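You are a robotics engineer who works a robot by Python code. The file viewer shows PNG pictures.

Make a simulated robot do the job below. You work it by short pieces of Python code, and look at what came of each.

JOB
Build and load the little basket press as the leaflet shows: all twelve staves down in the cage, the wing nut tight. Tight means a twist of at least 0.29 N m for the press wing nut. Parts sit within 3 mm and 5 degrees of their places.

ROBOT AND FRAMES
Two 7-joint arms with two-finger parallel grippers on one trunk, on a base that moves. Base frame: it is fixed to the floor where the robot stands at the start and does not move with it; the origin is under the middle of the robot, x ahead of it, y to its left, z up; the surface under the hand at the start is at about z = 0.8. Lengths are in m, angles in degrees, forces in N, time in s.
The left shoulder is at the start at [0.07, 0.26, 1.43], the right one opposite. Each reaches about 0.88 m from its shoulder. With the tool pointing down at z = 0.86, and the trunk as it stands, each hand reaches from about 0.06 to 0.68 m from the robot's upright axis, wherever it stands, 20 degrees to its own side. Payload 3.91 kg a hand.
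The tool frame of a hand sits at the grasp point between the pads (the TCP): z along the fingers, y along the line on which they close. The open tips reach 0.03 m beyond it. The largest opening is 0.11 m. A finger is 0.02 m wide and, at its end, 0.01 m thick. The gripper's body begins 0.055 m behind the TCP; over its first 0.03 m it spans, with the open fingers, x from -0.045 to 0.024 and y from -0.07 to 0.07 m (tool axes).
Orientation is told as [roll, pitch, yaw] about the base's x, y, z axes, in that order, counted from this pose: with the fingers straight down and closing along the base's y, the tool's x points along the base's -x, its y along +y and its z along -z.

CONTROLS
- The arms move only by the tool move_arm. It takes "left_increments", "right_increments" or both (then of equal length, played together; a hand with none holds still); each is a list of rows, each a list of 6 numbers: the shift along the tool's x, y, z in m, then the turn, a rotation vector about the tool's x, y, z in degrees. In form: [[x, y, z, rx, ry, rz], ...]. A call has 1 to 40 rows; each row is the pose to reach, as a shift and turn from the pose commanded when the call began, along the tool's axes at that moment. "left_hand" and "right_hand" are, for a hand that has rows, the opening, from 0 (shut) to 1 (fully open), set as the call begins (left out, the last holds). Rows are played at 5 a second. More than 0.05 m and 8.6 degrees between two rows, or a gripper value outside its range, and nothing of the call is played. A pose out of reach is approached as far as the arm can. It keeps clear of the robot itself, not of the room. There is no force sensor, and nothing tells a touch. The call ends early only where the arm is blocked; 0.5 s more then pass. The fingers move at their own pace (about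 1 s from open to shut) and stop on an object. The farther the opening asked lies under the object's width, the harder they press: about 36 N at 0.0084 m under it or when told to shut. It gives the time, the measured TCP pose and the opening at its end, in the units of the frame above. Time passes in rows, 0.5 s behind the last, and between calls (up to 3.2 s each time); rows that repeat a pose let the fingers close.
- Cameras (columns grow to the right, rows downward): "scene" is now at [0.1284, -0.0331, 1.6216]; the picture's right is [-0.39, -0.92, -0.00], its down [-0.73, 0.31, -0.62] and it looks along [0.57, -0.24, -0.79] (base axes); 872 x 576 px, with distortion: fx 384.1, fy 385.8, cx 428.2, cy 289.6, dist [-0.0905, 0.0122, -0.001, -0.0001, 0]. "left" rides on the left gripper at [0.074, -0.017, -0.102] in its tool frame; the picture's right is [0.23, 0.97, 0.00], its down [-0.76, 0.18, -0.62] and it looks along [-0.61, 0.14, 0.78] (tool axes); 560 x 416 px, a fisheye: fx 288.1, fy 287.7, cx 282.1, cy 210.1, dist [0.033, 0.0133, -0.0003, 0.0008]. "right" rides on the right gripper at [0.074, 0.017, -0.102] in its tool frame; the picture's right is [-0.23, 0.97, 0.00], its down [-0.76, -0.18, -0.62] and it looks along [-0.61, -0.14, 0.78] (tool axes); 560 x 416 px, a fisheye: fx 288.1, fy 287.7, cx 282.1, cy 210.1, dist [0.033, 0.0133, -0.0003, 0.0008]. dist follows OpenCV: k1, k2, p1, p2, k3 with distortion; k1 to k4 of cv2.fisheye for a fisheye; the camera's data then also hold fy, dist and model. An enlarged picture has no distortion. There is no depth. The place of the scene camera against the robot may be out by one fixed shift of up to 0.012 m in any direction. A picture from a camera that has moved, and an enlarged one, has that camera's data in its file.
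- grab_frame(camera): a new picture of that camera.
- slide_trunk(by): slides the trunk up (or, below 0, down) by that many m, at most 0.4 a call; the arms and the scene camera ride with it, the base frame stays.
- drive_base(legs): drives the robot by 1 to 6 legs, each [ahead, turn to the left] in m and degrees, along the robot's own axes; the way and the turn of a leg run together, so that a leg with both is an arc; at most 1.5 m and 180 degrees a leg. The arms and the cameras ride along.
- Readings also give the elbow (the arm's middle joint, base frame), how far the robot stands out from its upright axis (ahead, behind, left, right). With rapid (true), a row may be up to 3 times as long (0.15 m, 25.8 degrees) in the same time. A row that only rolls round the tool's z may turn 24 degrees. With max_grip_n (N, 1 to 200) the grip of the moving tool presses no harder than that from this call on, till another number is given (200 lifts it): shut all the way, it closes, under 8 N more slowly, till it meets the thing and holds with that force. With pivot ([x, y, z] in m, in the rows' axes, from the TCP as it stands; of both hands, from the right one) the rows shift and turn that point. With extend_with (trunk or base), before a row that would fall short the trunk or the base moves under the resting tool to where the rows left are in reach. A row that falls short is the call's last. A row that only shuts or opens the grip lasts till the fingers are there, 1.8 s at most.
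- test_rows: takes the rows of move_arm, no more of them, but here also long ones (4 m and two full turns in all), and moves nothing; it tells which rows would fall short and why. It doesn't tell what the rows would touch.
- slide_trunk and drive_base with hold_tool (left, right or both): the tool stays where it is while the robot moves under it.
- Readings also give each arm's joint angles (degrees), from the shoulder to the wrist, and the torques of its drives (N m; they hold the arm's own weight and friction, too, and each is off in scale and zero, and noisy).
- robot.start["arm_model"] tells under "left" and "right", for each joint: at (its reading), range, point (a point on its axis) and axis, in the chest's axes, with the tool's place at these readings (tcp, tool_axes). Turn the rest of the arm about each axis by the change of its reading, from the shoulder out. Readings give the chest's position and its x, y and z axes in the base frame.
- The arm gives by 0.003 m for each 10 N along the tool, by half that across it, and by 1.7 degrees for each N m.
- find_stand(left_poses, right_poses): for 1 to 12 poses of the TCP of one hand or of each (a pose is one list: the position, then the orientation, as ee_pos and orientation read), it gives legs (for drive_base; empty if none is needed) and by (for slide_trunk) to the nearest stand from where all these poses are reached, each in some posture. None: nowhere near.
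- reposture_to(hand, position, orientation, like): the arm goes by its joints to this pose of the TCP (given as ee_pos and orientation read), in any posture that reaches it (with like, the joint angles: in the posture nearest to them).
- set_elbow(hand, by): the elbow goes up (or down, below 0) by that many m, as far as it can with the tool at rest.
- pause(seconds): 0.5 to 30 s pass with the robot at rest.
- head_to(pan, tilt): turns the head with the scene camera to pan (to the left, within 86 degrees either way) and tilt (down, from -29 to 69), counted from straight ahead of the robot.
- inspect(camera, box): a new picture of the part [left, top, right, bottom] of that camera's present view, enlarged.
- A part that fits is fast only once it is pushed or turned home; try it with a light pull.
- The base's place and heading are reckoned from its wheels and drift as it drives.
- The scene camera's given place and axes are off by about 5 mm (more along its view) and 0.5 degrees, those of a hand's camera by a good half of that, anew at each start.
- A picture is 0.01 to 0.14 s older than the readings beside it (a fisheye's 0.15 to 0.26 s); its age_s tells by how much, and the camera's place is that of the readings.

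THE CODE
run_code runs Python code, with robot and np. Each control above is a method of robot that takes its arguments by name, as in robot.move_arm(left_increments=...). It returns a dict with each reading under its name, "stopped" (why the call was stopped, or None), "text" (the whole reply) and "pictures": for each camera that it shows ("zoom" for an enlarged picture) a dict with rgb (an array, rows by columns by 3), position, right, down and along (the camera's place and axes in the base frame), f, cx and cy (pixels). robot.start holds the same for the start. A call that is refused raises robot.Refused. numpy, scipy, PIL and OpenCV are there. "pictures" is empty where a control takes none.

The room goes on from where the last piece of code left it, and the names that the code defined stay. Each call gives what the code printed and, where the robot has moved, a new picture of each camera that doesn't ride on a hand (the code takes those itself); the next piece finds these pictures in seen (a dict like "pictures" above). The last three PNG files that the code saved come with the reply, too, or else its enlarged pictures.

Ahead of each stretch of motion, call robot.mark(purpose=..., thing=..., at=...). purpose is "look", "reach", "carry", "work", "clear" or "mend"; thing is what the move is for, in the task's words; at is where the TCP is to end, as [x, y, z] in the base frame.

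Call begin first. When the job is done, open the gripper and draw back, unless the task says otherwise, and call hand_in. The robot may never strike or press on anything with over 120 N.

Request:
begin()

```text
The code runs in /workdir/runs/start0.
time_s: 0.0
left_ee_pos: [0.6318, 0.1268, 1.0593]
left_orientation: [0.0, 0.0, 0.0]
left_width: 0.1102
left_joint angles: [41.3, -10.3, -4.1, 68.1, -14.2, -110.7, 23.1]
left_joint torques: [19.73, -3.61, -0.91, 6.37, 0.0, -0.33, 0.27]
left_elbow: [0.3384, 0.189, 1.1704]
right_ee_pos: [0.5158, -0.3581, 1.1599]
right_orientation: [0.0, 0.0, 0.0]
right_width: 0.11
right_joint angles: [95.6, 47.7, -99.9, 100.5, -83.6, 2.7, 142.7]
right_joint torques: [19.25, -1.65, 6.14, 2.22, 0.05, -0.12, -0.49]
right_elbow: [0.347, -0.519, 1.4541]
trunk travel left (down, up): [-0.94, 0.0]
robot x, y, heading: [-0.0024, 0.0013, -0.1]
stands out: [0.682, 0.284, 0.326, 0.594]
chest position: [0.0005, 0.0003, 1.4293]
chest axes: [[1.0, 0.0, -0.0002], [0.0, 1.0, 0.0002], [0.0002, -0.0002, 1.0]]
head pan, tilt: [-22.8, 51.9]
at 0 s; pictures: scene
```

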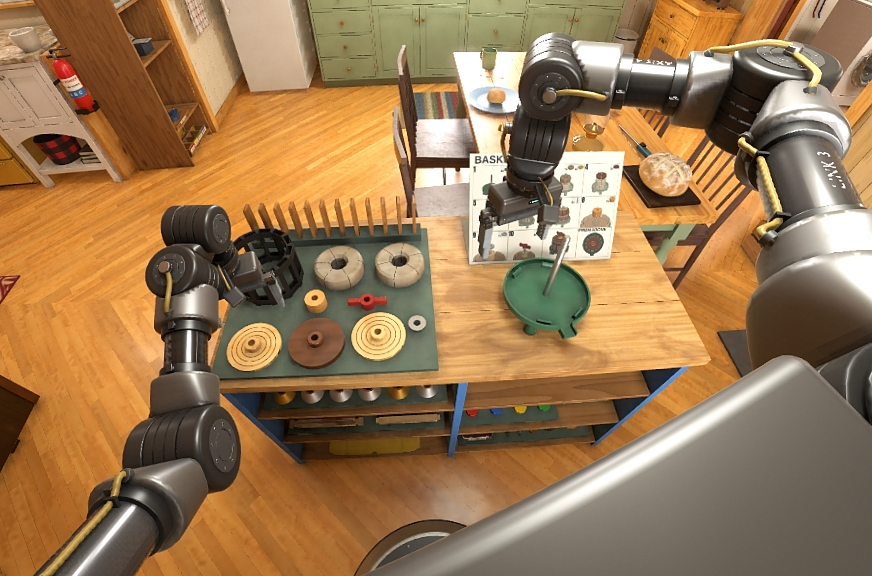

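```python
from PIL import Image
import cv2, json
print(robot.start.keys())
print(robot.start['arm_model'])
def save(p,name,scale=1):
    im=Image.fromarray(np.asarray(p['rgb'],dtype=np.uint8))
    if scale!=1: im=im.resize((int(im.width*scale),int(im.height*scale)),Image.LANCZOS)
    im.save(name)
r=robot.inspect(camera='scene',box=[455,140,640,275]); save(r['pictures']['zoom'],'a.png')
print({k:v for k,v in r['pictures']['zoom'].items() if k!='rgb'}, r['pictures']['zoom']['rgb'].shape)
r=robot.grab_frame(camera='right'); save(r['pictures']['right'],'b.png',1.5)
print({k:v for k,v in r['pictures']['right'].items() if k!='rgb'})
r=robot.grab_frame(camera='left'); save(r['pictures']['left'],'c.png',1.5)
```

```text
dict_keys(['stopped', 'text', 'time_s', 'left_ee_pos', 'left_orientation', 'left_width', 'left_joint angles', 'left_joint torques', 'left_elbow', 'right_ee_pos', 'right_orientation', 'right_width', 'right_joint angles', 'right_joint torques', 'right_elbow', 'trunk travel left (down, up)', 'robot x, y, heading', 'stands out', 'chest position', 'chest axes', 'head pan, tilt', 'pictures', 'arm_model'])
{'left': {'at': [41.28, -10.29, -4.09, 68.09, -14.16, -110.71, 23.14], 'range': [[-66.0, 170.0], [-23.0, 147.0], [-147.0, 147.0], [2.0, 144.0], [-84.0, 84.0], [-115.0, 115.0], [-172.0, 172.0]], 'point': [[0.0697, 0.188, 0.0001], [0.0697, 0.2604, 0.0], [0.1434, 0.2401, -0.0839], [0.3384, 0.1906, -0.259], [0.5643, 0.1557, -0.2082], [0.6309, 0.1272, -0.1808], [0.631, 0.1272, -0.2358]], 'axis': [[0.0, -1.0, 0.0002], [0.7514, 0.0001, 0.6599], [-0.6493, 0.1787, 0.7393], [-0.1711, -0.9814, 0.087], [-0.3258, 0.1397, 0.9351], [-0.3934, -0.9194, 0.0003], [-0.0007, 0.0006, 1.0]], 'slides': [False, False, False, False, False, False, False], 'tcp': [0.6311, 0.1271, -0.3708], 'tool_axes':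 [[-1.0, 0.0003, -0.0007], [0.0003, 1.0, -0.0006], [0.0007, -0.0006, -1.0]]}, 'right': {'at': [95.64, 47.7, -99.93, 100.54, -83.65, 2.68, 142.66], 'range': [[-66.0, 170.0], [-23.0, 147.0], [-147.0, 147.0], [2.0, 144.0], [-84.0, 84.0], [-115.0, 115.0], [-172.0, 172.0]], 'point': [[0.0697, -0.1876, 0.0001], [0.0697, -0.2599, 0.0001], [0.1457, -0.3439, 0.0077], [0.3462, -0.5192, 0.0221], [0.5117, -0.3554, -0.0021], [0.5145, -0.3576, -0.0795], [0.5146, -0.3576, -0.1345]], 'axis': [[0.0, -1.0, 0.0002], [0.0984, -0.0002, -0.9951], [0.6697, -0.7396, 0.0663], [0.03, 0.1162, 0.9928], [0.7941, -0.6059, 0.0469], [0.6066, 0.795, 0.0], [0.0002, -0.0001, -1.0]], 'slides': [False, False, False, False, False, False, False], 'tcp': [0.5146, -0.3576, -0.2695], 'tool_axes': [[-1.0, 0.0, -0.0002], [0.0, 1.0, -0.0001], [0.0002, -0.0001, -1.0]]}}
{'position': array([ 0.1284, -0.0331,  1.6216]), 'right': array([-3.878e-01, -9.217e-01, -1.000e-04]), 'down': array([-0.7258,  0.3054, -0.6163]), 'along': array([ 0.5681, -0.239 , -0.7875]), 'f': 1576.1, 'cx': -72.2, 'cy': 636.4, 'age_s': 0.035} (577, 872, 3)
{'position': array([ 0.4408, -0.3398,  1.2641]), 'right': array([ 0.2278,  0.9737, -0.0017]), 'down': array([ 0.7622, -0.1772,  0.6226]), 'along': array([ 0.6059, -0.1431, -0.7825]), 'f': 288.1, 'cx': 282.1, 'cy': 210.1, 'fy': 287.7, 'dist': array([ 0.033 ,  0.0133, -0.0003,  0.0008]), 'model': 'fisheye', 'age_s': 0.197}
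at 0 s; pictures: a.png, b.png, c.png
```

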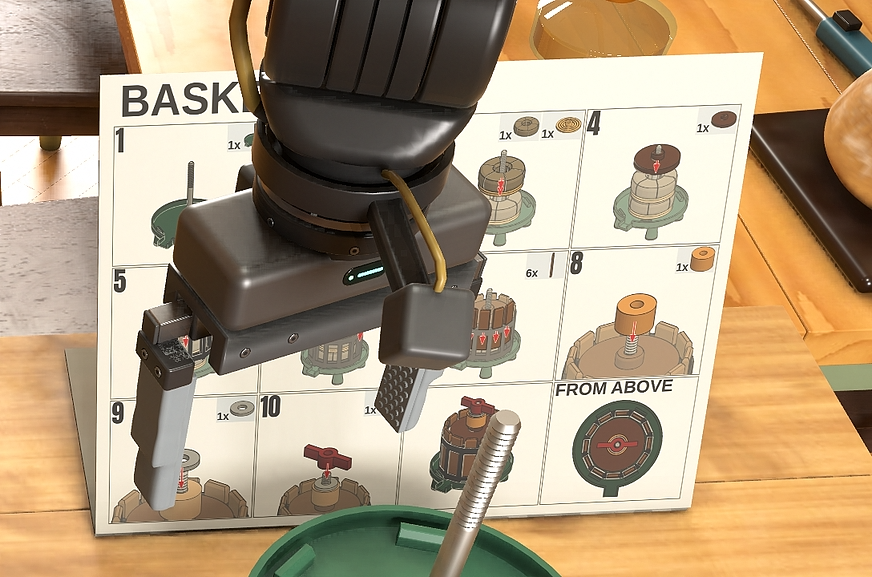

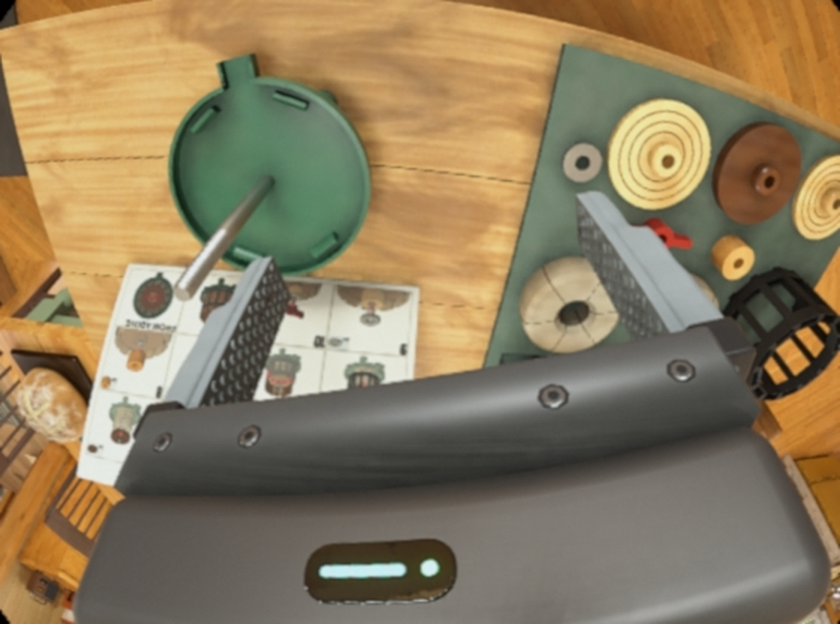

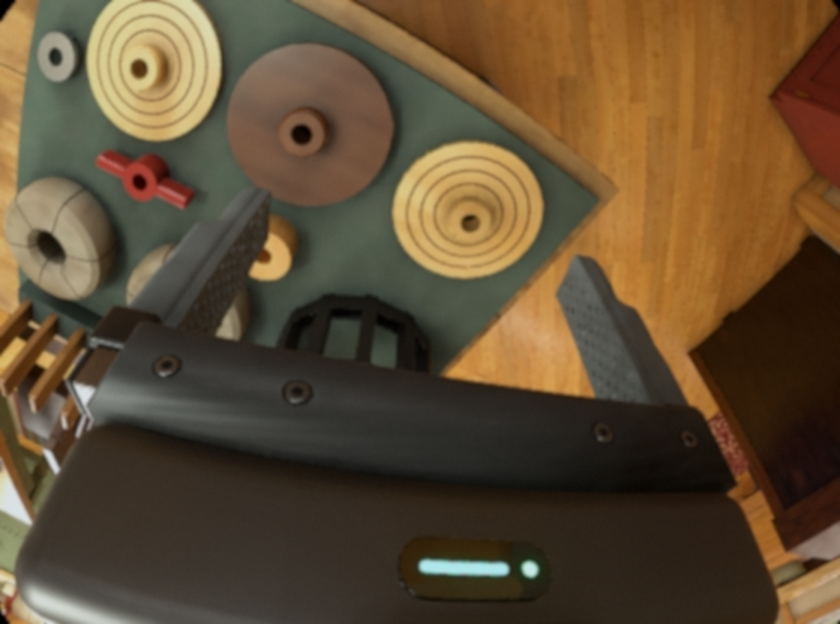

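```python
Z={}
def zoom(box,name,cam='scene'):
    r=robot.inspect(camera=cam,box=box); p=r['pictures']['zoom']; save(p,name); Z[name]=p; return p
zoom([215,185,445,385],'a.png')
zoom([485,225,615,345],'b.png')
zoom([230,190,430,320],'c.png')
S0=robot.start['pictures']['scene']
print({k:v for k,v in S0.items() if k!='rgb'})
```

```text
{'position': array([ 0.1284, -0.0331,  1.6216]), 'right': array([-3.878e-01, -9.217e-01, -1.000e-04]), 'down': array([-0.7258,  0.3054, -0.6163]), 'along': array([ 0.5681, -0.239 , -0.7875]), 'f': 384.1, 'cx': 428.2, 'cy': 289.6, 'fy': 385.8, 'dist': array([-0.0905,  0.0122, -0.001 , -0.0001,  0.    ]), 'model': 'radial', 'age_s': 0.035}
at 0 s; pictures: a.png, b.png, c.png
```

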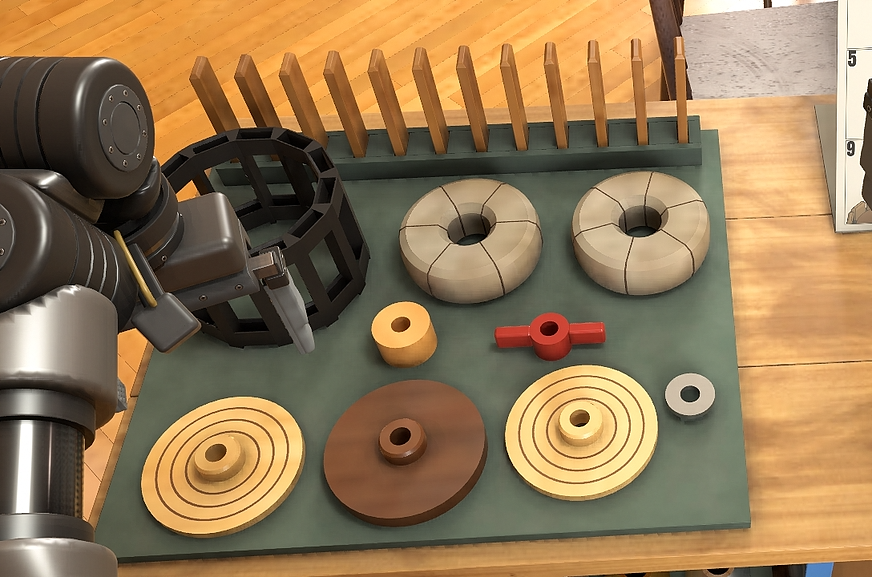

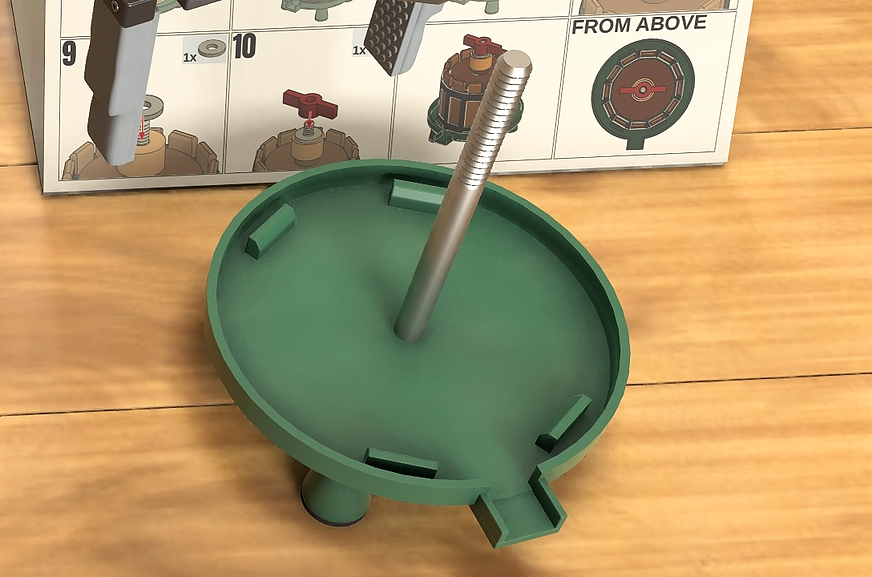

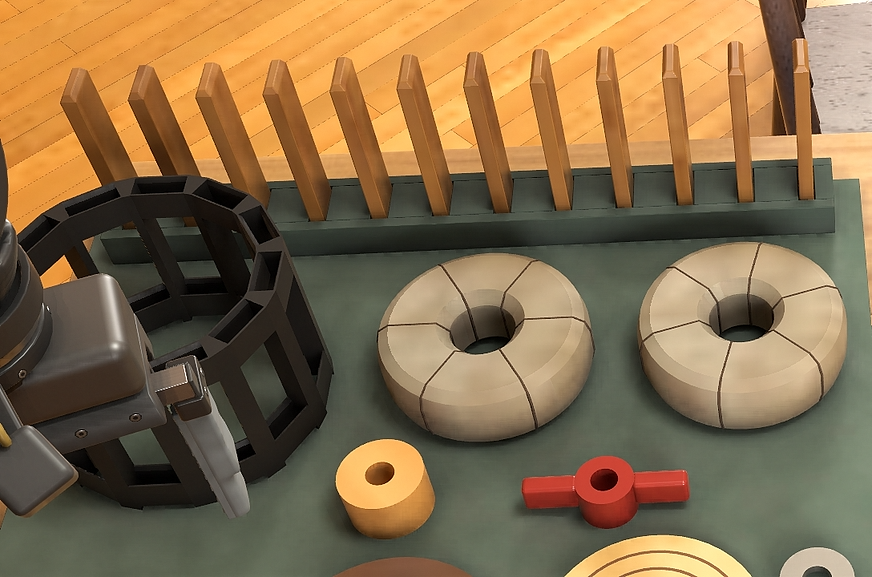

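```python
from scipy.spatial.transform import Rotation as Rot
np.set_printoptions(precision=4,suppress=True,linewidth=160)
def ray(p,u,v):
    f=p['f']; fy=p.get('fy',f)
    K=np.array([[f,0,p['cx']],[0,fy,p['cy']],[0,0,1.]])
    pt=np.array([[[u,v]]],float)
    if p.get('dist') is None: x,y=(u-p['cx'])/f,(v-p['cy'])/fy
    elif p['model']=='fisheye': x,y=cv2.fisheye.undistortPoints(pt,K,np.array(p['dist'],float))[0,0]
    else: x,y=cv2.undistortPointsIter(pt,K,np.array(p['dist'],float),None,None,(3,100,1e-9))[0,0]
    d=x*np.array(p['right'])+y*np.array(p['down'])+np.array(p['along'])
    return np.array(p['position'],float),d/np.linalg.norm(d)
def onz(p,u,v,z):
    o,d=ray(p,u,v); return o+d*(z-o[2])/d[2]
def proj(p,P):
    P=np.atleast_2d(np.array(P,float))-np.array(p['position'])
    Q=np.stack([P@np.array(p['right']),P@np.array(p['down']),P@np.array(p['along'])],1)
    f=p['f']; fy=p.get('fy',f)
    K=np.array([[f,0,p['cx']],[0,fy,p['cy']],[0,0,1.]])
    if p.get('dist') is None: return np.stack([f*Q[:,0]/Q[:,2]+p['cx'],fy*Q[:,1]/Q[:,2]+p['cy']],1)
    if p['model']=='fisheye': return cv2.fisheye.projectPoints(Q[None],np.zeros(3),np.zeros(3),K,np.array(p['dist'],float))[0][0]
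    return cv2.projectPoints(Q,np.zeros(3),np.zeros(3),K,np.array(p['dist'],float))[0][:,0]
def tri(obs):
    A=np.zeros((3,3));b=np.zeros(3);R=[]
    for p,u,v in obs:
        o,d=ray(p,u,v);M=np.eye(3)-np.outer(d,d);A+=M;b+=M@o;R.append((o,M))
    X=np.linalg.solve(A,b)
    return X,[round(float(np.linalg.norm(M@(X-o))),4) for o,M in R]
R0=robot.grab_frame(camera='right')['pictures']['right']; L0=robot.grab_frame(camera='left')['pictures']['left']
A0=Z['a.png'];B0=Z['b.png'];C0=Z['c.png']
for n,(u,v) in dict(t1=(710,362),t2=(219,391),t3=(633,212),matFR=(438,370),matFL=(213,379),matBR=(428,229)).items(): print(n,onz(S0,u,v,0.8))
print('rod top',tri([(B0,516,60),(R0,184/1.5,291/1.5)]))
print('rod bot',tri([(B0,409,331),(R0,268/1.5,180/1.5)]))
print('washer',tri([(A0,690,394),(R0,582/1.5,162/1.5),(L0,56/1.5,57/1.5)]))
print('rack1',tri([(A0,579,417),(R0,668/1.5,161/1.5),(L0,139/1.5,68/1.5)]))
print('dark',tri([(A0,401,435),(R0,769/1.5,180/1.5),(L0,301/1.5,134/1.5)]))
print('rack2',tri([(A0,216,452),(L0,470/1.5,223/1.5)]))
print('spacer',tri([(A0,401,324),(R0,737/1.5,263/1.5),(L0,264/1.5,257/1.5)]))
print('nut',tri([(A0,549,327),(L0,140/1.5,181/1.5)]))
zoom([545,155,630,212],'a.png'); zoom([545,190,630,262],'b.png'); zoom([465,195,560,265],'c.png')
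```

```text
t1 [ 0.2395 -0.839   0.8   ]
t2 [0.6349 0.2798 0.8   ]
t3 [ 0.7572 -1.0396  0.8   ]
matFR [ 0.4925 -0.2112  0.8   ]
matFL [0.6717 0.291  0.8   ]
matBR [ 0.9405 -0.3741  0.8   ]
rod top (array([ 0.5444, -0.5212,  1.0639]), [0.0031, 0.0031])
rod bot (array([ 0.5438, -0.522 ,  0.8725]), [0.0011, 0.0011])
washer (array([ 0.615 , -0.2063,  0.8252]), [0.0036, 0.0015, 0.0023])
rack1 (array([ 0.622 , -0.1076,  0.8375]), [0.004, 0.0008, 0.0032])
dark (array([0.6578, 0.0358, 0.8458]), [0.0041, 0.0013, 0.0031])
rack2 (array([0.6987, 0.1775, 0.853 ]), [0.0023, 0.0023])
spacer (array([0.7767, 0.0109, 0.8415]), [0.0039, 0.0011, 0.003])
nut (array([ 0.7251, -0.1141,  0.8343]), [0.0039, 0.0039])
at 0 s; pictures: a.png, b.png, c.png
```

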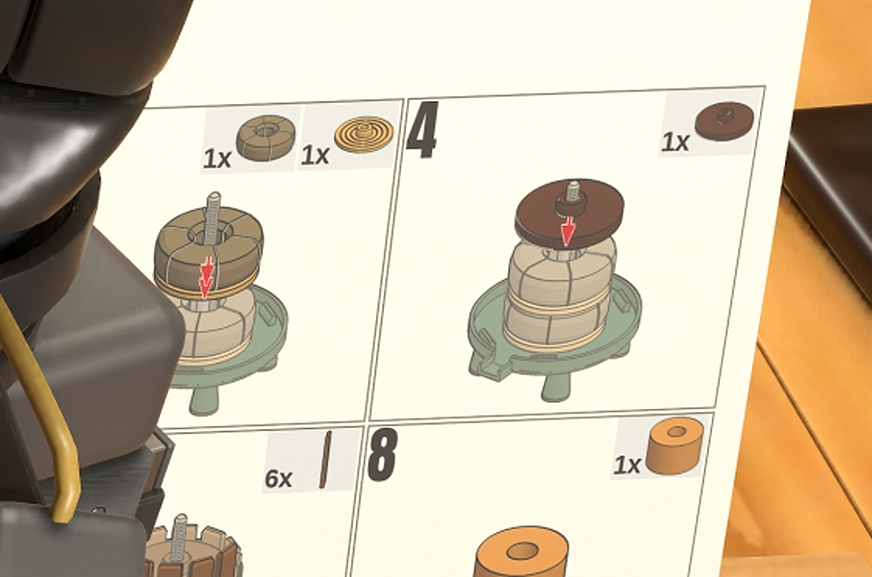

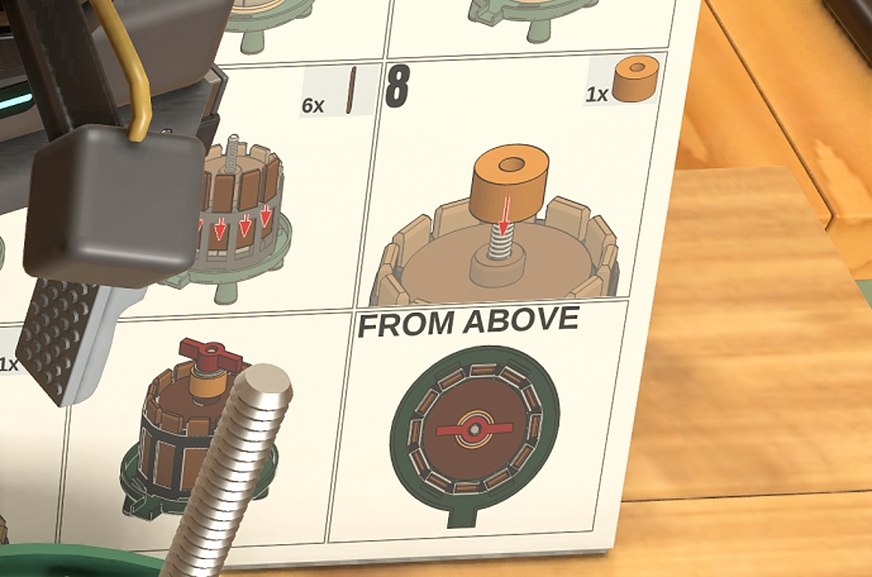

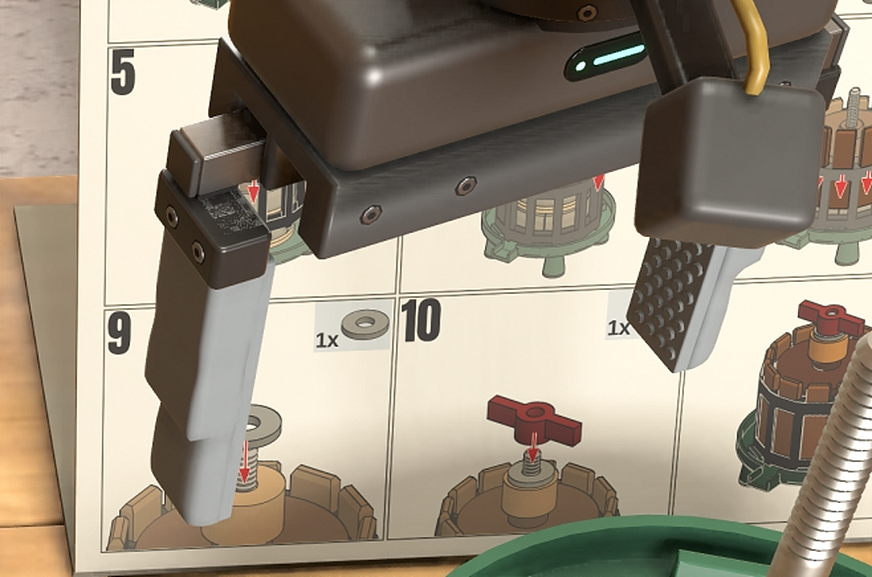

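```python
E={}
E['cage']=zoom([215,205,360,315],'a.png')
E['plates']=zoom([285,280,435,379],'b.png')
E['stv']=zoom([300,190,445,295],'c.png')
E['base']=B0; E['all']=A0; E['back']=C0
for n,(u,v) in dict(lTL=(470,153),lTR=(624,151),lBL=(470,264),lBR=(611,260)).items(): print(n,onz(S0,u,v,0.8),onz(S0,u,v,1.05))
print('leaflet TR',tri([(S0,624,151),(R0,79/1.5,478/1.5)]))
print('leaflet BR',tri([(S0,611,260),(R0,128/1.5,265/1.5)]))
print('leaflet BL',tri([(S0,470,264),(R0,419/1.5,287/1.5)]))
print('mat FR',tri([(A0,750,524),(R0,564/1.5,44/1.5)]))
for (u,v) in [(354,574),(370,548),(400,528),(435,520),(465,526)]: print([onz(S0,u,v,z)[:2] for z in (0.15,0.3)])
for (u,v) in [(303,463),(451,458),(592,447)]: print('leg',onz(S0,u,v,0.0))
```

```text
lTL [ 1.2668 -0.6852  0.8   ] [ 0.9204 -0.4868  1.05  ]
lTR [ 1.06   -1.2683  0.8   ] [ 0.7765 -0.8925  1.05  ]
lBL [ 0.7601 -0.429   0.8   ] [ 0.5679 -0.3085  1.05  ]
lBR [ 0.6132 -0.8232  0.8   ] [ 0.4656 -0.5828  1.05  ]
leaflet TR (array([ 0.7661, -0.8803,  1.0578]), [0.0011, 0.0011])
leaflet BR (array([ 0.6144, -0.8249,  0.7968]), [0.001, 0.001])
leaflet BL (array([ 0.7333, -0.4134,  0.8323]), [0.0017, 0.0017])
mat FR (array([ 0.4873, -0.2096,  0.8155]), [0.0003, 0.0003])
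[array([0.2218, 0.1849]), array([0.2122, 0.1627])]
[array([0.2734, 0.1135]), array([0.2586, 0.0985])]
[array([0.2921, 0.0009]), array([ 0.2754, -0.0026])]
[array([ 0.2693, -0.1174]), array([ 0.255 , -0.1088])]
[array([ 0.2126, -0.2031]), array([ 0.204 , -0.1858])]
leg [0.6755 0.2872 0.    ]
leg [ 0.4669 -0.2757  0.    ]
leg [ 0.2686 -0.8325  0.    ]
at 0 s; pictures: a.png, b.png, c.png
```

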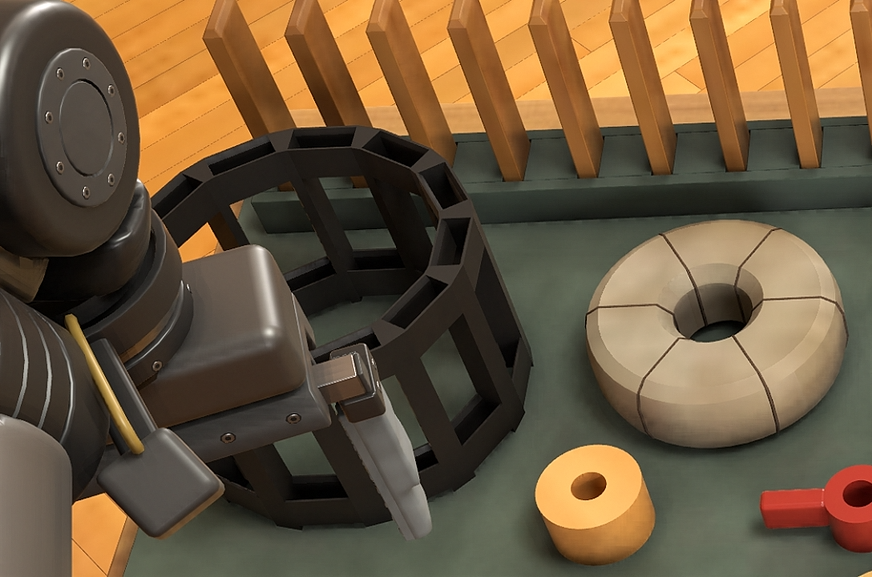

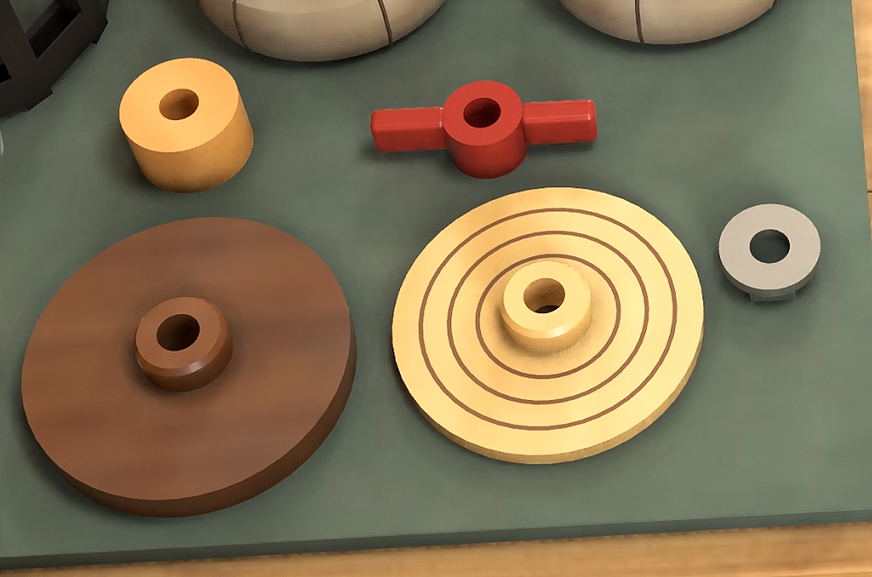

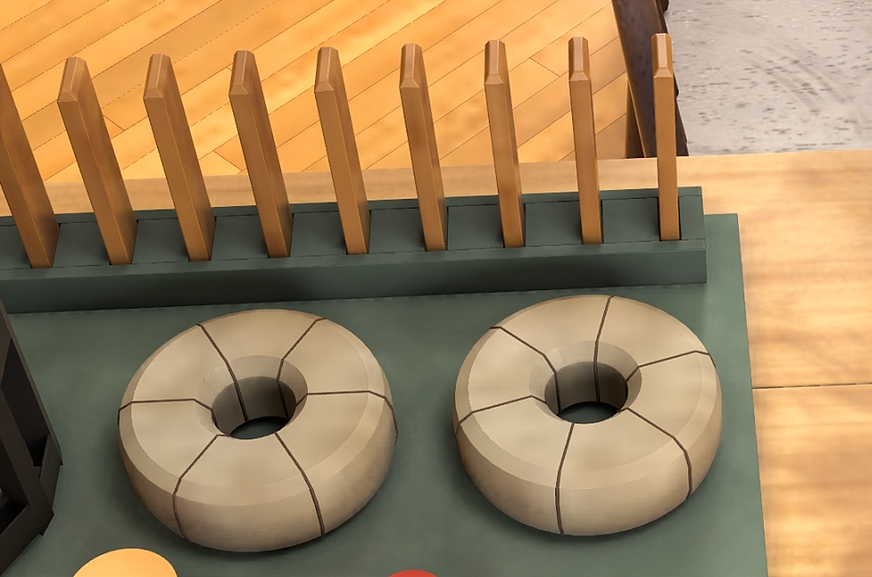

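```python
def circ(p,pts,z):
    P=np.array([onz(p,u,v,z)[:2] for u,v in pts])
    A=np.c_[2*P,np.ones(len(P))];s=np.linalg.lstsq(A,(P**2).sum(1),rcond=None)[0]
    r=np.sqrt(s[2]+s[0]**2+s[1]**2); return s[:2],round(2*r,4),np.round(np.linalg.norm(P-s[:2],axis=1)-r,4)
def vert(p,top,bot,ztop=None,zbot=None):
    # two pixels on one vertical line; returns the other end
    if zbot is not None: X=onz(p,*bot,zbot); o,d=ray(p,*top)
    else: X=onz(p,*top,ztop); o,d=ray(p,*bot)
    t=((X-o)[:2]@d[:2])/(d[:2]@d[:2]); return X,o+t*d
P=E['plates']; zm=0.815
print('rack top',circ(P,[(392,328),(555,187),(703,305),(540,454),(440,232),(665,407)],zm+0.006))
print('rack edge',vert(P,(540,454),(539,464),zbot=zm))
print('rack hub',circ(P,[(500,298),(545,259),(591,297),(545,338)],zm+0.019),vert(P,(545,331),(545,353),zbot=zm+0.006))
print('rack hole',circ(P,[(523,296),(544,278),(565,295),(544,314)],zm+0.022))
print('dark top',circ(P,[(22,375),(215,217),(352,330),(160,500),(80,272),(290,451)],zm+0.012),vert(P,(160,500),(165,517),zbot=zm))
print('dark hub',circ(P,[(134,340),(185,297),(228,330),(180,375)],zm+0.025),vert(P,(178,368),(184,391),zbot=zm+0.012))
print('spacer',circ(P,[(120,110),(185,58),(240,100),(175,152)],zm+0.03),vert(P,(175,152),(187,192),zbot=zm))
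print('sp hole',circ(P,[(159,105),(180,89),(199,103),(178,120)],zm+0.03))
print('nut',circ(P,[(443,113),(482,81),(522,112),(482,144)],zm+0.024),vert(P,(484,144),(486,178),zbot=zm), onz(P,371,115,zm+0.02),onz(P,596,104,zm+0.02))
print('nut hole',circ(P,[(463,113),(482,98),(501,112),(482,127)],zm+0.024))
print('washer',circ(P,[(719,248),(770,204),(821,246),(770,290)],0.825),circ(P,[(749,246),(770,229),(790,246),(770,263)],0.825))
P=E['stv']
print('bundle1',circ(P,[(455,415),(721,410),(590,523),(590,305)],zm+0.02),circ(P,[(544,388),(586,359),(628,386),(586,413)],zm+0.035))
print('bundle h',vert(P,(562,475),(561,535),zbot=zm+0.004))
print('rack',vert(P,(706,252),(706,282),zbot=zm))
print('stave',vert(P,(663,62),(670,240),zbot=zm+0.025), onz(P,663,35,0.95),onz(P,663,62,0.95),onz(P,653,66,0.945),onz(P,673,66,0.945))
P=E['cage']
print('cage h',vert(P,(400,345),(474,478),zbot=zm))
for z in (0.905,0.915):print('cage',circ(P,[(160,188),(214,151),(293,128),(374,127),(440,152),(473,201),(463,264),(447,284),(388,340)],z))
P=E['base']
print('rim',circ(P,[(205,295),(380,159),(630,345),(430,490),(260,195),(570,235)],0.885))
print('rod d',onz(P,500,62,1.06),onz(P,532,66,1.06),onz(P,394,330,0.8725),onz(P,422,336,0.8725))
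print('lugs',[onz(P,u,v,0.8725) for u,v in [(252,258),(297,226),(390,206),(440,212),(546,453),(590,408),(366,460),(437,476)]])
```

```text
rack top (array([ 0.6242, -0.1112]), np.float64(0.1323), array([ 0.0001,  0.0001, -0.0008, -0.0008,  0.0001,  0.0013]))
rack edge (array([ 0.5625, -0.0858,  0.815 ]), array([ 0.5623, -0.0871,  0.823 ]))
rack hub (array([ 0.6249, -0.1112]), np.float64(0.0385), array([-0.0002,  0.0002, -0.0002,  0.0002])) (array([ 0.6075, -0.1038,  0.821 ]), array([ 0.6072, -0.1056,  0.8381]))
rack hole (array([ 0.6242, -0.1106]), np.float64(0.0176), array([-0.,  0., -0.,  0.]))
dark top (array([0.6616, 0.0333]), np.float64(0.1346), array([ 0.0005,  0.0004,  0.0001,  0.    , -0.0008, -0.0002])) (array([0.5982, 0.0598, 0.815 ]), array([0.5984, 0.0585, 0.8284]))
dark hub (array([0.662 , 0.0333]), np.float64(0.0378), array([ 0.0002, -0.0002,  0.0002, -0.0002])) (array([0.6443, 0.0391, 0.827 ]), array([0.6446, 0.0374, 0.8443]))
spacer (array([0.776 , 0.0074]), np.float64(0.0522), array([ 0., -0.,  0., -0.])) (array([0.7514, 0.0168, 0.815 ]), array([0.7515, 0.0152, 0.8445]))
sp hole (array([0.7761, 0.0079]), np.float64(0.0174), array([ 0.0001, -0.0001,  0.0001, -0.0001]))
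nut (array([ 0.7246, -0.1152]), np.float64(0.035), array([ 0., -0.,  0., -0.])) (array([ 0.707 , -0.1082,  0.815 ]), array([ 0.7067, -0.1105,  0.8402])) [ 0.7454 -0.0692  0.835 ] [ 0.7123 -0.1638  0.835 ]
nut hole (array([ 0.7245, -0.1149]), np.float64(0.0165), array([ 0.0002, -0.0002,  0.0002, -0.0002]))
washer (array([ 0.6178, -0.2096]), np.float64(0.0441), array([-0.,  0., -0.,  0.])) (array([ 0.6181, -0.2095]), np.float64(0.0176), array([ 0.0001, -0.0001,  0.0001, -0.0001]))
bundle1 (array([ 0.8077, -0.2338]), np.float64(0.1407), array([-0.0033, -0.0034,  0.0033,  0.0031])) (array([ 0.8099, -0.2343]), np.float64(0.0393), array([ 0.0013, -0.0013,  0.0013, -0.0015]))
bundle h (array([ 0.7491, -0.197 ,  0.819 ]), array([ 0.7482, -0.2005,  0.8641]))
rack (array([ 0.8873, -0.33  ,  0.815 ]), array([ 0.8872, -0.3303,  0.8374]))
stave (array([ 0.9007, -0.315 ,  0.84  ]), array([ 0.9007, -0.3149,  0.9596])) [ 0.9317 -0.3268  0.95  ] [ 0.912 -0.319  0.95 ] [ 0.9169 -0.3154  0.945 ] [ 0.913  -0.3246  0.945 ]
cage h (array([0.8291, 0.0628, 0.815 ]), array([0.8284, 0.0676, 0.9224]))
cage (array([0.9343, 0.1097]), np.float64(0.1793), array([-0.0004,  0.0011, -0.0006, -0.0006,  0.0003,  0.0006,  0.0005, -0.0013,  0.0003]))
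cage (array([0.923 , 0.1077]), np.float64(0.1768), array([-0.0004,  0.0011, -0.0006, -0.0006,  0.0003,  0.0006,  0.0005, -0.0013,  0.0003]))
rim (array([ 0.5447, -0.524 ]), np.float64(0.2151), array([-0.    ,  0.001 , -0.0002,  0.0003, -0.0007, -0.0004]))
rod d [ 0.5506 -0.5215  1.06  ] [ 0.543 -0.533  1.06 ] [ 0.547  -0.5162  0.8725] [ 0.538  -0.5274  0.8725]
lugs [array([ 0.618 , -0.4731,  0.8725]), array([ 0.6281, -0.5073,  0.8725]), array([ 0.6208, -0.5621,  0.8725]), array([ 0.6065, -0.585 ,  0.8725]), array([ 0.4527, -0.5427,  0.8725]), array([ 0.4666, -0.5796,  0.8725]), array([ 0.4837, -0.4584,  0.8725]), array([ 0.4622, -0.4853,  0.8725])]
at 0 s; pictures: none, as the robot has not moved
```

```python
from scipy.optimize import least_squares
AM=robot.start['arm_model']
def rotm(a,t):
    a=np.asarray(a,float);a=a/np.linalg.norm(a);K=np.array([[0,-a[2],a[1]],[a[2],0,-a[0]],[-a[1],a[0],0]])
    return np.eye(3)+np.sin(t)*K+(1-np.cos(t))*K@K
def fk(q,side='left',pts=False):
    m=AM[side];R=np.eye(3);t=np.zeros(3);PP=[];AX=[]
    for i in range(7):
        p=np.array(m['point'][i]);a=np.array(m['axis'][i]);PP.append(R@p+t);AX.append(R@a)
        Ri=rotm(a,np.radians(q[i]-m['at'][i]));t=t+R@(p-Ri@p);R=R@Ri
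    T=R@np.array(m['tcp'])+t;RT=R@np.array(m['tool_axes']).T
    return (T,RT,np.array(PP),np.array(AX)) if pts else (T,RT)
R00=np.diag([-1.,1,-1])
def ori2R(o): return Rot.from_euler('xyz',o,degrees=True).as_matrix()@R00
def R2ori(R): return Rot.from_matrix(R@R00.T).as_euler('xyz',degrees=True)
def Rz(a): return rotm([0,0,1],np.radians(a))
def RT(yaw,tilt=0): return Rz(yaw)@rotm([0,1,0],np.radians(-tilt))@R00   # tilt>0: fingers point forward
def ik(p,R,q0,side='left',it=60):
    rg=np.array(AM[side]['range']);q=np.array(q0,float);mid=rg.mean(1);half=(rg[:,1]-rg[:,0])/2
    for k in range(it):
        T,Rq,PP,AX=fk(q,side,True)
        e=np.r_[p-T,0.3*Rot.from_matrix(R@Rq.T).as_rotvec()]
        J=np.vstack([np.cross(AX,T-PP).T,0.3*AX.T])
        Ji=J.T@np.linalg.inv(J@J.T+1e-4*np.eye(6))
        x=(q-mid)/half
        g=-(x**7)*0.15 if k<it-8 else np.zeros(7)
        dq=Ji@e+(np.eye(7)-Ji@J)@g
        n=np.abs(dq).max(); dq*=min(1,0.3/max(n,1e-9))
        q=np.clip(q+np.degrees(dq),rg[:,0],rg[:,1])
    return q,np.linalg.norm(e),np.min(np.minimum(q-rg[:,0],rg[:,1]-q))
TH=-19.5
def tw(u,w,z): return Rz(TH)@np.array([u,w,z])
def uw(P): return Rz(-TH)@np.array(P,float)
seeds=[[41,-10,-4,68,-14,-110,23],[80,40,-80,90,-60,-20,0],[30,40,-40,100,-40,-70,0],[80,40,80,90,60,-20,0]]
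def best(pw,Rw,stand,zc):
    u,w,psi=stand;Rb=Rz(TH+psi);c=tw(u,w,zc)
    res=[ik(Rb.T@(pw-c),Rb.T@Rw,s,it=40) for s in seeds[:3]]
    ok=[r for r in res if r[1]<0.002]
    return max(ok,key=lambda r:r[2]) if ok else (None,min(r[1] for r in res),-1)
print(fk(AM['left']['at'])[1],ori2R([0,0,0]), R2ori(RT(-30,42)))
print(uw([0.912,-0.319,0]),uw([0.92,0.107,0]),uw([0.8077,-0.2338,0]))
poses={'stvR':(tw(0.98,0.003,0.975),RT(TH),0),'stvL':(tw(0.98,0.43,0.975),RT(TH),0),'stvLup':(tw(0.98,0.43,1.04),RT(TH),0),
 'slotfar':(tw(0.73,-0.375,1.03),RT(TH+30),0),'slotfarup':(tw(0.73,-0.375,1.16),RT(TH+30),0),'slotn':(tw(0.62,-0.27,1.16),RT(TH-100),0),
 'rack1':(tw(0.615,0.106,0.85),RT(TH-20,42),1),'rack2':(tw(0.59,0.40,0.85),RT(TH,42),1),'rodlo':(tw(0.68,-0.30,0.91),RT(TH-60,42),1),'rodhi':(tw(0.68,-0.30,1.12),RT(TH-60,42),1),
 'washer':(tw(0.649,0.01,0.85),RT(TH-30),1),'nut':(tw(0.687,-0.311,1.08),RT(TH-30),1)}
for stand in [(0.2,-0.05,-30),(0.2,-0.02,-40),(0.2,0.02,-45),(0.17,0.0,-40)]:
    print(stand)
    for n,(p,R,hi) in poses.items():
        q,e,m=best(p,R,stand,1.43 if hi else 1.33)
        print('  ',n,None if q is None else np.round(q),round(e,3),round(m))
```

```text
[[-1.      0.0003  0.0007]
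 [ 0.0003  1.     -0.0006]
 [-0.0007 -0.0006 -1.    ]] [[-1.  0.  0.]
 [ 0.  1.  0.]
 [ 0.  0. -1.]] [  0. -42. -30.]
[0.9662 0.0037 0.    ] [0.8315 0.408  0.    ] [0.8394 0.0492 0.    ]
(0.2, -0.05, -30)
   stvR [  47.   12.   15.   60.   -9. -108.   20.] 0.0 7
   stvL [ 45.  48.  38.  32. -15. -93. -14.] 0.0 22
   stvLup [ 56.  56.  34.  22. -49. -95.  17.] 0.0 20
   slotfar [  97.  -17. -131.   45.  -62.   34. -142.] 0.0 6
   slotfarup [ 113.  -17. -134.   50.  -62.   49. -139.] 0.0 6
   slotn [ 118.    2. -110.  101.  -66.   23.  119.] 0.0 18
   rack1 [-28.  36. -36. 108.  35. -36.  32.] 0.0 36
   rack2 [-33.  64. -66.  90.  58. -26.  86.] 0.0 26
   rodlo [ 36.  18. -75.  85. -10. -47.  62.] 0.0 41
   rodhi [ 69.  20. -82. 110. -66. -52. 131.] 0.0 18
   washer [ -7.  -2.   9. 101. -16. -94.   7.] 0.0 21
   nut [  87.   -2. -103.   69.  -77.    1.  161.] 0.0 7
(0.2, -0.02, -40)
   stvR [ 83.  46. -98.  53. -77.   4. 138.] 0.0 7
   stvL [ 29.  58.  60.  30. -53. -94.  19.] 0.0 21
   stvLup [  93.   68. -140.   19.  -72.   44.   88.] 0.0 7
   slotfar [  98.   -4. -124.   55.  -65.   26. -138.] 0.0 19
   slotfarup [ 113.   -5. -128.   59.  -67.   40. -136.] 0.0 17
   slotn [ 118.   10. -112.  106.  -67.   22.  125.] 0.0 17
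   rack1 [-20.  44. -63. 108.  62. -40.  40.] 0.0 22
   rack2 [-50.  -0.  49.  94. -23.  -9.  31.] 0.0 16
   rodlo [ 34.  25. -74.  89.  -6. -50.  65.] 0.0 48
   rodhi [ 73.  26. -86. 115. -68. -53. 144.] 0.0 16
   washer [ 35.  47. -80. 102. -61. -40. 140.] 0.0 23
   nut [  86.    9. -102.   76.  -77.   -0.  168.] 0.0 4
(0.2, 0.02, -45)
   stvR [ 83.  50. -97.  56. -77.   3. 142.] 0.0 7
   stvL [ 70.  79. -97.  29. -73.  21.  89.] 0.0 11
   stvLup None 0.004 -1
   slotfar [  97.   -4. -126.   49.  -65.   29. -138.] 0.0 19
   slotfarup [ 112.   -5. -132.   53.  -67.   43. -137.] 0.0 15
   slotn [ 117.   11. -113.  102.  -67.   23.  125.] 0.0 17
   rack1 [-23.  39. -58. 108.  66. -41.  36.] 0.0 18
   rack2 [-44.  54. -64.  91.  71. -31.  84.] 0.0 13
   rodlo [ 34.  25. -72.  87.  -6. -51.  68.] 0.0 48
   rodhi [ 16.  -5. -12. 115. -16. -90.  13.] 0.0 18
   washer [ 34.  47. -78. 102. -62. -41. 145.] 0.0 22
   nut [  86.   10. -101.   72.  -78.   -0.  167.] 0.0 5
(0.17, 0.0, -40)
   stvR [  46.   19.   20.   59.   -7. -107.   20.] 0.0 8
   stvL [ 38.  59.  46.  22. -41. -88.  12.] 0.0 20
   stvLup [  43.   60.   51.   28.  -51. -100.   19.] 0.0 15
   slotfar [  96.  -12. -137.   38.  -61.   41. -142.] 0.0 10
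   slotfarup [ 111.  -12. -142.   44.  -61.   53. -140.] 0.0 5
   slotn [ 117.    9. -114.   97.  -67.   24.  117.] 0.0 17
   rack1 [-19.  43. -57. 107.  55. -43.  42.] 0.0 29
   rack2 [-48.   2.  45.  96. -20. -13.  33.] 0.0 18
   rodlo [ 36.  23. -71.  82. -10. -46.  66.] 0.0 46
   rodhi [ 66.  27. -76. 108. -66. -52. 129.] 0.0 18
   washer [ 37.  45. -78.  96. -63. -37. 137.] 0.0 21
   nut [  86.    6. -102.   64.  -77.    2.  159.] 0.0 7
at 0 s; pictures: none, as the robot has not moved
```

```python
def ed(pw,Rw,stand,zc,seed=(41,10,0,68,-10,-100,0)):
    u,w,psi=stand;Rb=Rz(TH+psi);c=tw(u,w,zc)
    return ik(Rb.T@(pw-c),Rb.T@Rw,seed,it=40)
pts={'R':(0.98,0.003,0.967),'L':(0.98,0.43,0.967),'Lup':(0.98,0.43,1.01),'Rup':(0.98,0.003,1.01),'far':(0.725,-0.378,1.02),'farup':(0.725,-0.378,1.14),'nearup':(0.65,-0.245,1.14),'nut':(0.687,-0.311,1.07)}
for stand in [(0.2,-0.05,-30),(0.2,-0.02,-35),(0.2,-0.02,-45),(0.2,0.03,-45),(0.21,0.05,-55)]:
  for zc in (1.43,1.38):
    out=[]
    for n,p in pts.items():
        q,e,m=ed(tw(*p),RT(TH+stand[2]),stand,zc)
        out.append(f"{n}:{'X%.3f'%e if e>0.002 else '%d/j4=%d/j6=%d'%(m,q[3],q[5])}")
    print(stand,zc,' '.join(out))
```

```text
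(0.2, -0.05, -30) 1.43 R:26/j4=41/j6=-88 L:X0.030 Lup:X0.006 Rup:17/j4=50/j6=-97 far:2/j4=47/j6=-96 farup:0/j4=60/j6=-114 nearup:X0.151 nut:X0.016
(0.2, -0.05, -30) 1.38 R:16/j4=51/j6=-98 L:X0.002 Lup:24/j4=26/j6=-89 Rup:9/j4=58/j6=-105 far:2/j4=54/j6=-104 farup:X0.035 nearup:X0.214 nut:X0.062
(0.2, -0.02, -35) 1.43 R:23/j4=48/j6=-91 L:8/j4=10/j6=-72 Lup:28/j4=30/j6=-86 Rup:15/j4=55/j6=-99 far:5/j4=46/j6=-95 farup:0/j4=59/j6=-114 nearup:X0.149 nut:X0.014
(0.2, -0.02, -35) 1.38 R:13/j4=57/j6=-101 L:26/j4=32/j6=-88 Lup:17/j4=41/j6=-97 Rup:6/j4=62/j6=-108 far:4/j4=53/j6=-104 farup:X0.032 nearup:X0.211 nut:X0.060
(0.2, -0.02, -45) 1.43 R:16/j4=61/j6=-98 L:18/j4=20/j6=-77 Lup:25/j4=35/j6=-89 Rup:9/j4=68/j6=-105 far:9/j4=65/j6=-105 farup:X0.047 nearup:X0.195 nut:X0.049
(0.2, -0.02, -45) 1.38 R:7/j4=69/j6=-107 L:24/j4=36/j6=-90 Lup:15/j4=45/j6=-99 Rup:1/j4=74/j6=-113 far:2/j4=71/j6=-112 farup:X0.088 nearup:X0.278 nut:X0.101
(0.2, 0.03, -45) 1.43 R:18/j4=57/j6=-96 L:27/j4=38/j6=-87 Lup:18/j4=48/j6=-96 Rup:10/j4=64/j6=-104 far:10/j4=48/j6=-96 farup:0/j4=61/j6=-114 nearup:X0.152 nut:X0.016
(0.2, 0.03, -45) 1.38 R:9/j4=65/j6=-105 L:17/j4=49/j6=-97 Lup:9/j4=56/j6=-105 Rup:3/j4=70/j6=-111 far:9/j4=55/j6=-105 farup:X0.036 nearup:X0.215 nut:X0.062
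(0.21, 0.05, -55) 1.43 R:13/j4=69/j6=-101 L:22/j4=48/j6=-92 Lup:14/j4=56/j6=-100 Rup:6/j4=75/j6=-108 far:11/j4=62/j6=-103 farup:X0.037 nearup:X0.185 nut:X0.042
(0.21, 0.05, -55) 1.38 R:4/j4=76/j6=-110 L:13/j4=57/j6=-101 Lup:6/j4=63/j6=-108 Rup:X0.010 far:3/j4=67/j6=-111 farup:X0.077 nearup:X0.262 nut:X0.092
at 0 s; pictures: none, as the robot has not moved
```

```python
for stand in [(0.2,-0.02,-35),(0.2,0.0,-40),(0.2,0.02,-45),(0.2,0.05,-50)]:
  for zc in (1.36,1.28,1.2):
    out=[]
    for n,p in pts.items():
        q,e,m=ed(tw(*p),RT(TH+stand[2]+90),stand,zc,(100,30,-115,60,-65,25,30))
        out.append(f"{n}:{'X%.3f'%e if e>0.002 else '%d/j4=%d/j5=%d'%(m,q[3],q[4])}")
    print(stand,zc,' '.join(out))
stand=(0.2,0.02,-45)
for n,p in pts.items():
    print(n,np.round(ed(tw(*p),RT(TH+stand[2]+90),stand,1.28,(100,30,-115,60,-65,25,30))[0]))
```

```text
(0.2, -0.02, -35) 1.36 R:16/j4=48/j5=-55 L:X0.071 Lup:X0.133 Rup:16/j4=53/j5=-59 far:6/j4=36/j5=-63 farup:8/j4=46/j5=-65 nearup:20/j4=101/j5=-63 nut:19/j4=77/j5=-64
(0.2, -0.02, -35) 1.28 R:16/j4=55/j5=-63 L:X0.205 Lup:X0.706 Rup:15/j4=57/j5=-66 far:8/j4=44/j5=-65 farup:6/j4=47/j5=-62 nearup:19/j4=101/j5=-64 nut:19/j4=79/j5=-64
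(0.2, -0.02, -35) 1.2 R:13/j4=58/j5=-68 L:X0.445 Lup:X0.305 Rup:10/j4=58/j5=-71 far:7/j4=47/j5=-64 farup:X0.009 nearup:18/j4=97/j5=-65 nut:18/j4=78/j5=-65
(0.2, 0.0, -40) 1.36 R:14/j4=55/j5=-55 L:X0.112 Lup:X0.180 Rup:14/j4=59/j5=-60 far:11/j4=40/j5=-64 farup:13/j4=49/j5=-66 nearup:19/j4=103/j5=-64 nut:19/j4=79/j5=-64
(0.2, 0.0, -40) 1.28 R:14/j4=61/j5=-63 L:X0.414 Lup:X0.821 Rup:14/j4=63/j5=-67 far:13/j4=48/j5=-65 farup:11/j4=49/j5=-65 nearup:19/j4=102/j5=-64 nut:18/j4=81/j5=-65
(0.2, 0.0, -40) 1.2 R:13/j4=64/j5=-69 L:X0.832 Lup:X0.821 Rup:11/j4=63/j5=-72 far:12/j4=50/j5=-66 farup:0/j4=47/j5=-57 nearup:17/j4=98/j5=-66 nut:18/j4=80/j5=-65
(0.2, 0.02, -45) 1.36 R:11/j4=60/j5=-55 L:X0.152 Lup:X0.220 Rup:11/j4=64/j5=-60 far:17/j4=44/j5=-64 farup:17/j4=52/j5=-66 nearup:19/j4=104/j5=-64 nut:19/j4=80/j5=-64
(0.2, 0.02, -45) 1.28 R:11/j4=66/j5=-64 L:X0.502 Lup:X0.831 Rup:11/j4=67/j5=-68 far:18/j4=51/j5=-65 farup:12/j4=52/j5=-66 nearup:18/j4=104/j5=-65 nut:18/j4=83/j5=-65
(0.2, 0.02, -45) 1.2 R:10/j4=68/j5=-71 L:X0.880 Lup:X0.912 Rup:9/j4=68/j5=-74 far:16/j4=53/j5=-66 farup:0/j4=48/j5=-61 nearup:16/j4=100/j5=-67 nut:17/j4=82/j5=-66
(0.2, 0.05, -50) 1.36 R:9/j4=63/j5=-55 L:X0.178 Lup:X0.247 Rup:8/j4=66/j5=-61 far:19/j4=42/j5=-63 farup:16/j4=51/j5=-66 nearup:18/j4=104/j5=-65 nut:19/j4=79/j5=-64
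(0.2, 0.05, -50) 1.28 R:8/j4=69/j5=-65 L:X0.286 Lup:X0.333 Rup:8/j4=70/j5=-69 far:17/j4=49/j5=-66 farup:10/j4=50/j5=-67 nearup:17/j4=103/j5=-66 nut:17/j4=82/j5=-66
(0.2, 0.05, -50) 1.2 R:7/j4=71/j5=-72 L:X0.800 Lup:X0.781 Rup:6/j4=70/j5=-75 far:14/j4=51/j5=-67 farup:X0.017 nearup:16/j4=99/j5=-67 nut:16/j4=81/j5=-67
R [ 102.   49. -129.   66.  -65.   19. -161.]
L [ 135.   67. -147.   36.  -57.   84. -172.]
Lup [ 170.   64. -147.   72.  -26.  102. -172.]
Rup [ 107.   49. -131.   68.  -69.   21. -161.]
far [ 102.   -4. -127.   52.  -66.   32. -121.]
farup [ 115.   -6. -134.   52.  -67.   48. -122.]
nearup [ 123.   16. -117.  104.  -66.   27.  -93.]
nut [ 112.    8. -120.   84.  -65.   24. -105.]
at 0 s; pictures: none, as the robot has not moved
```

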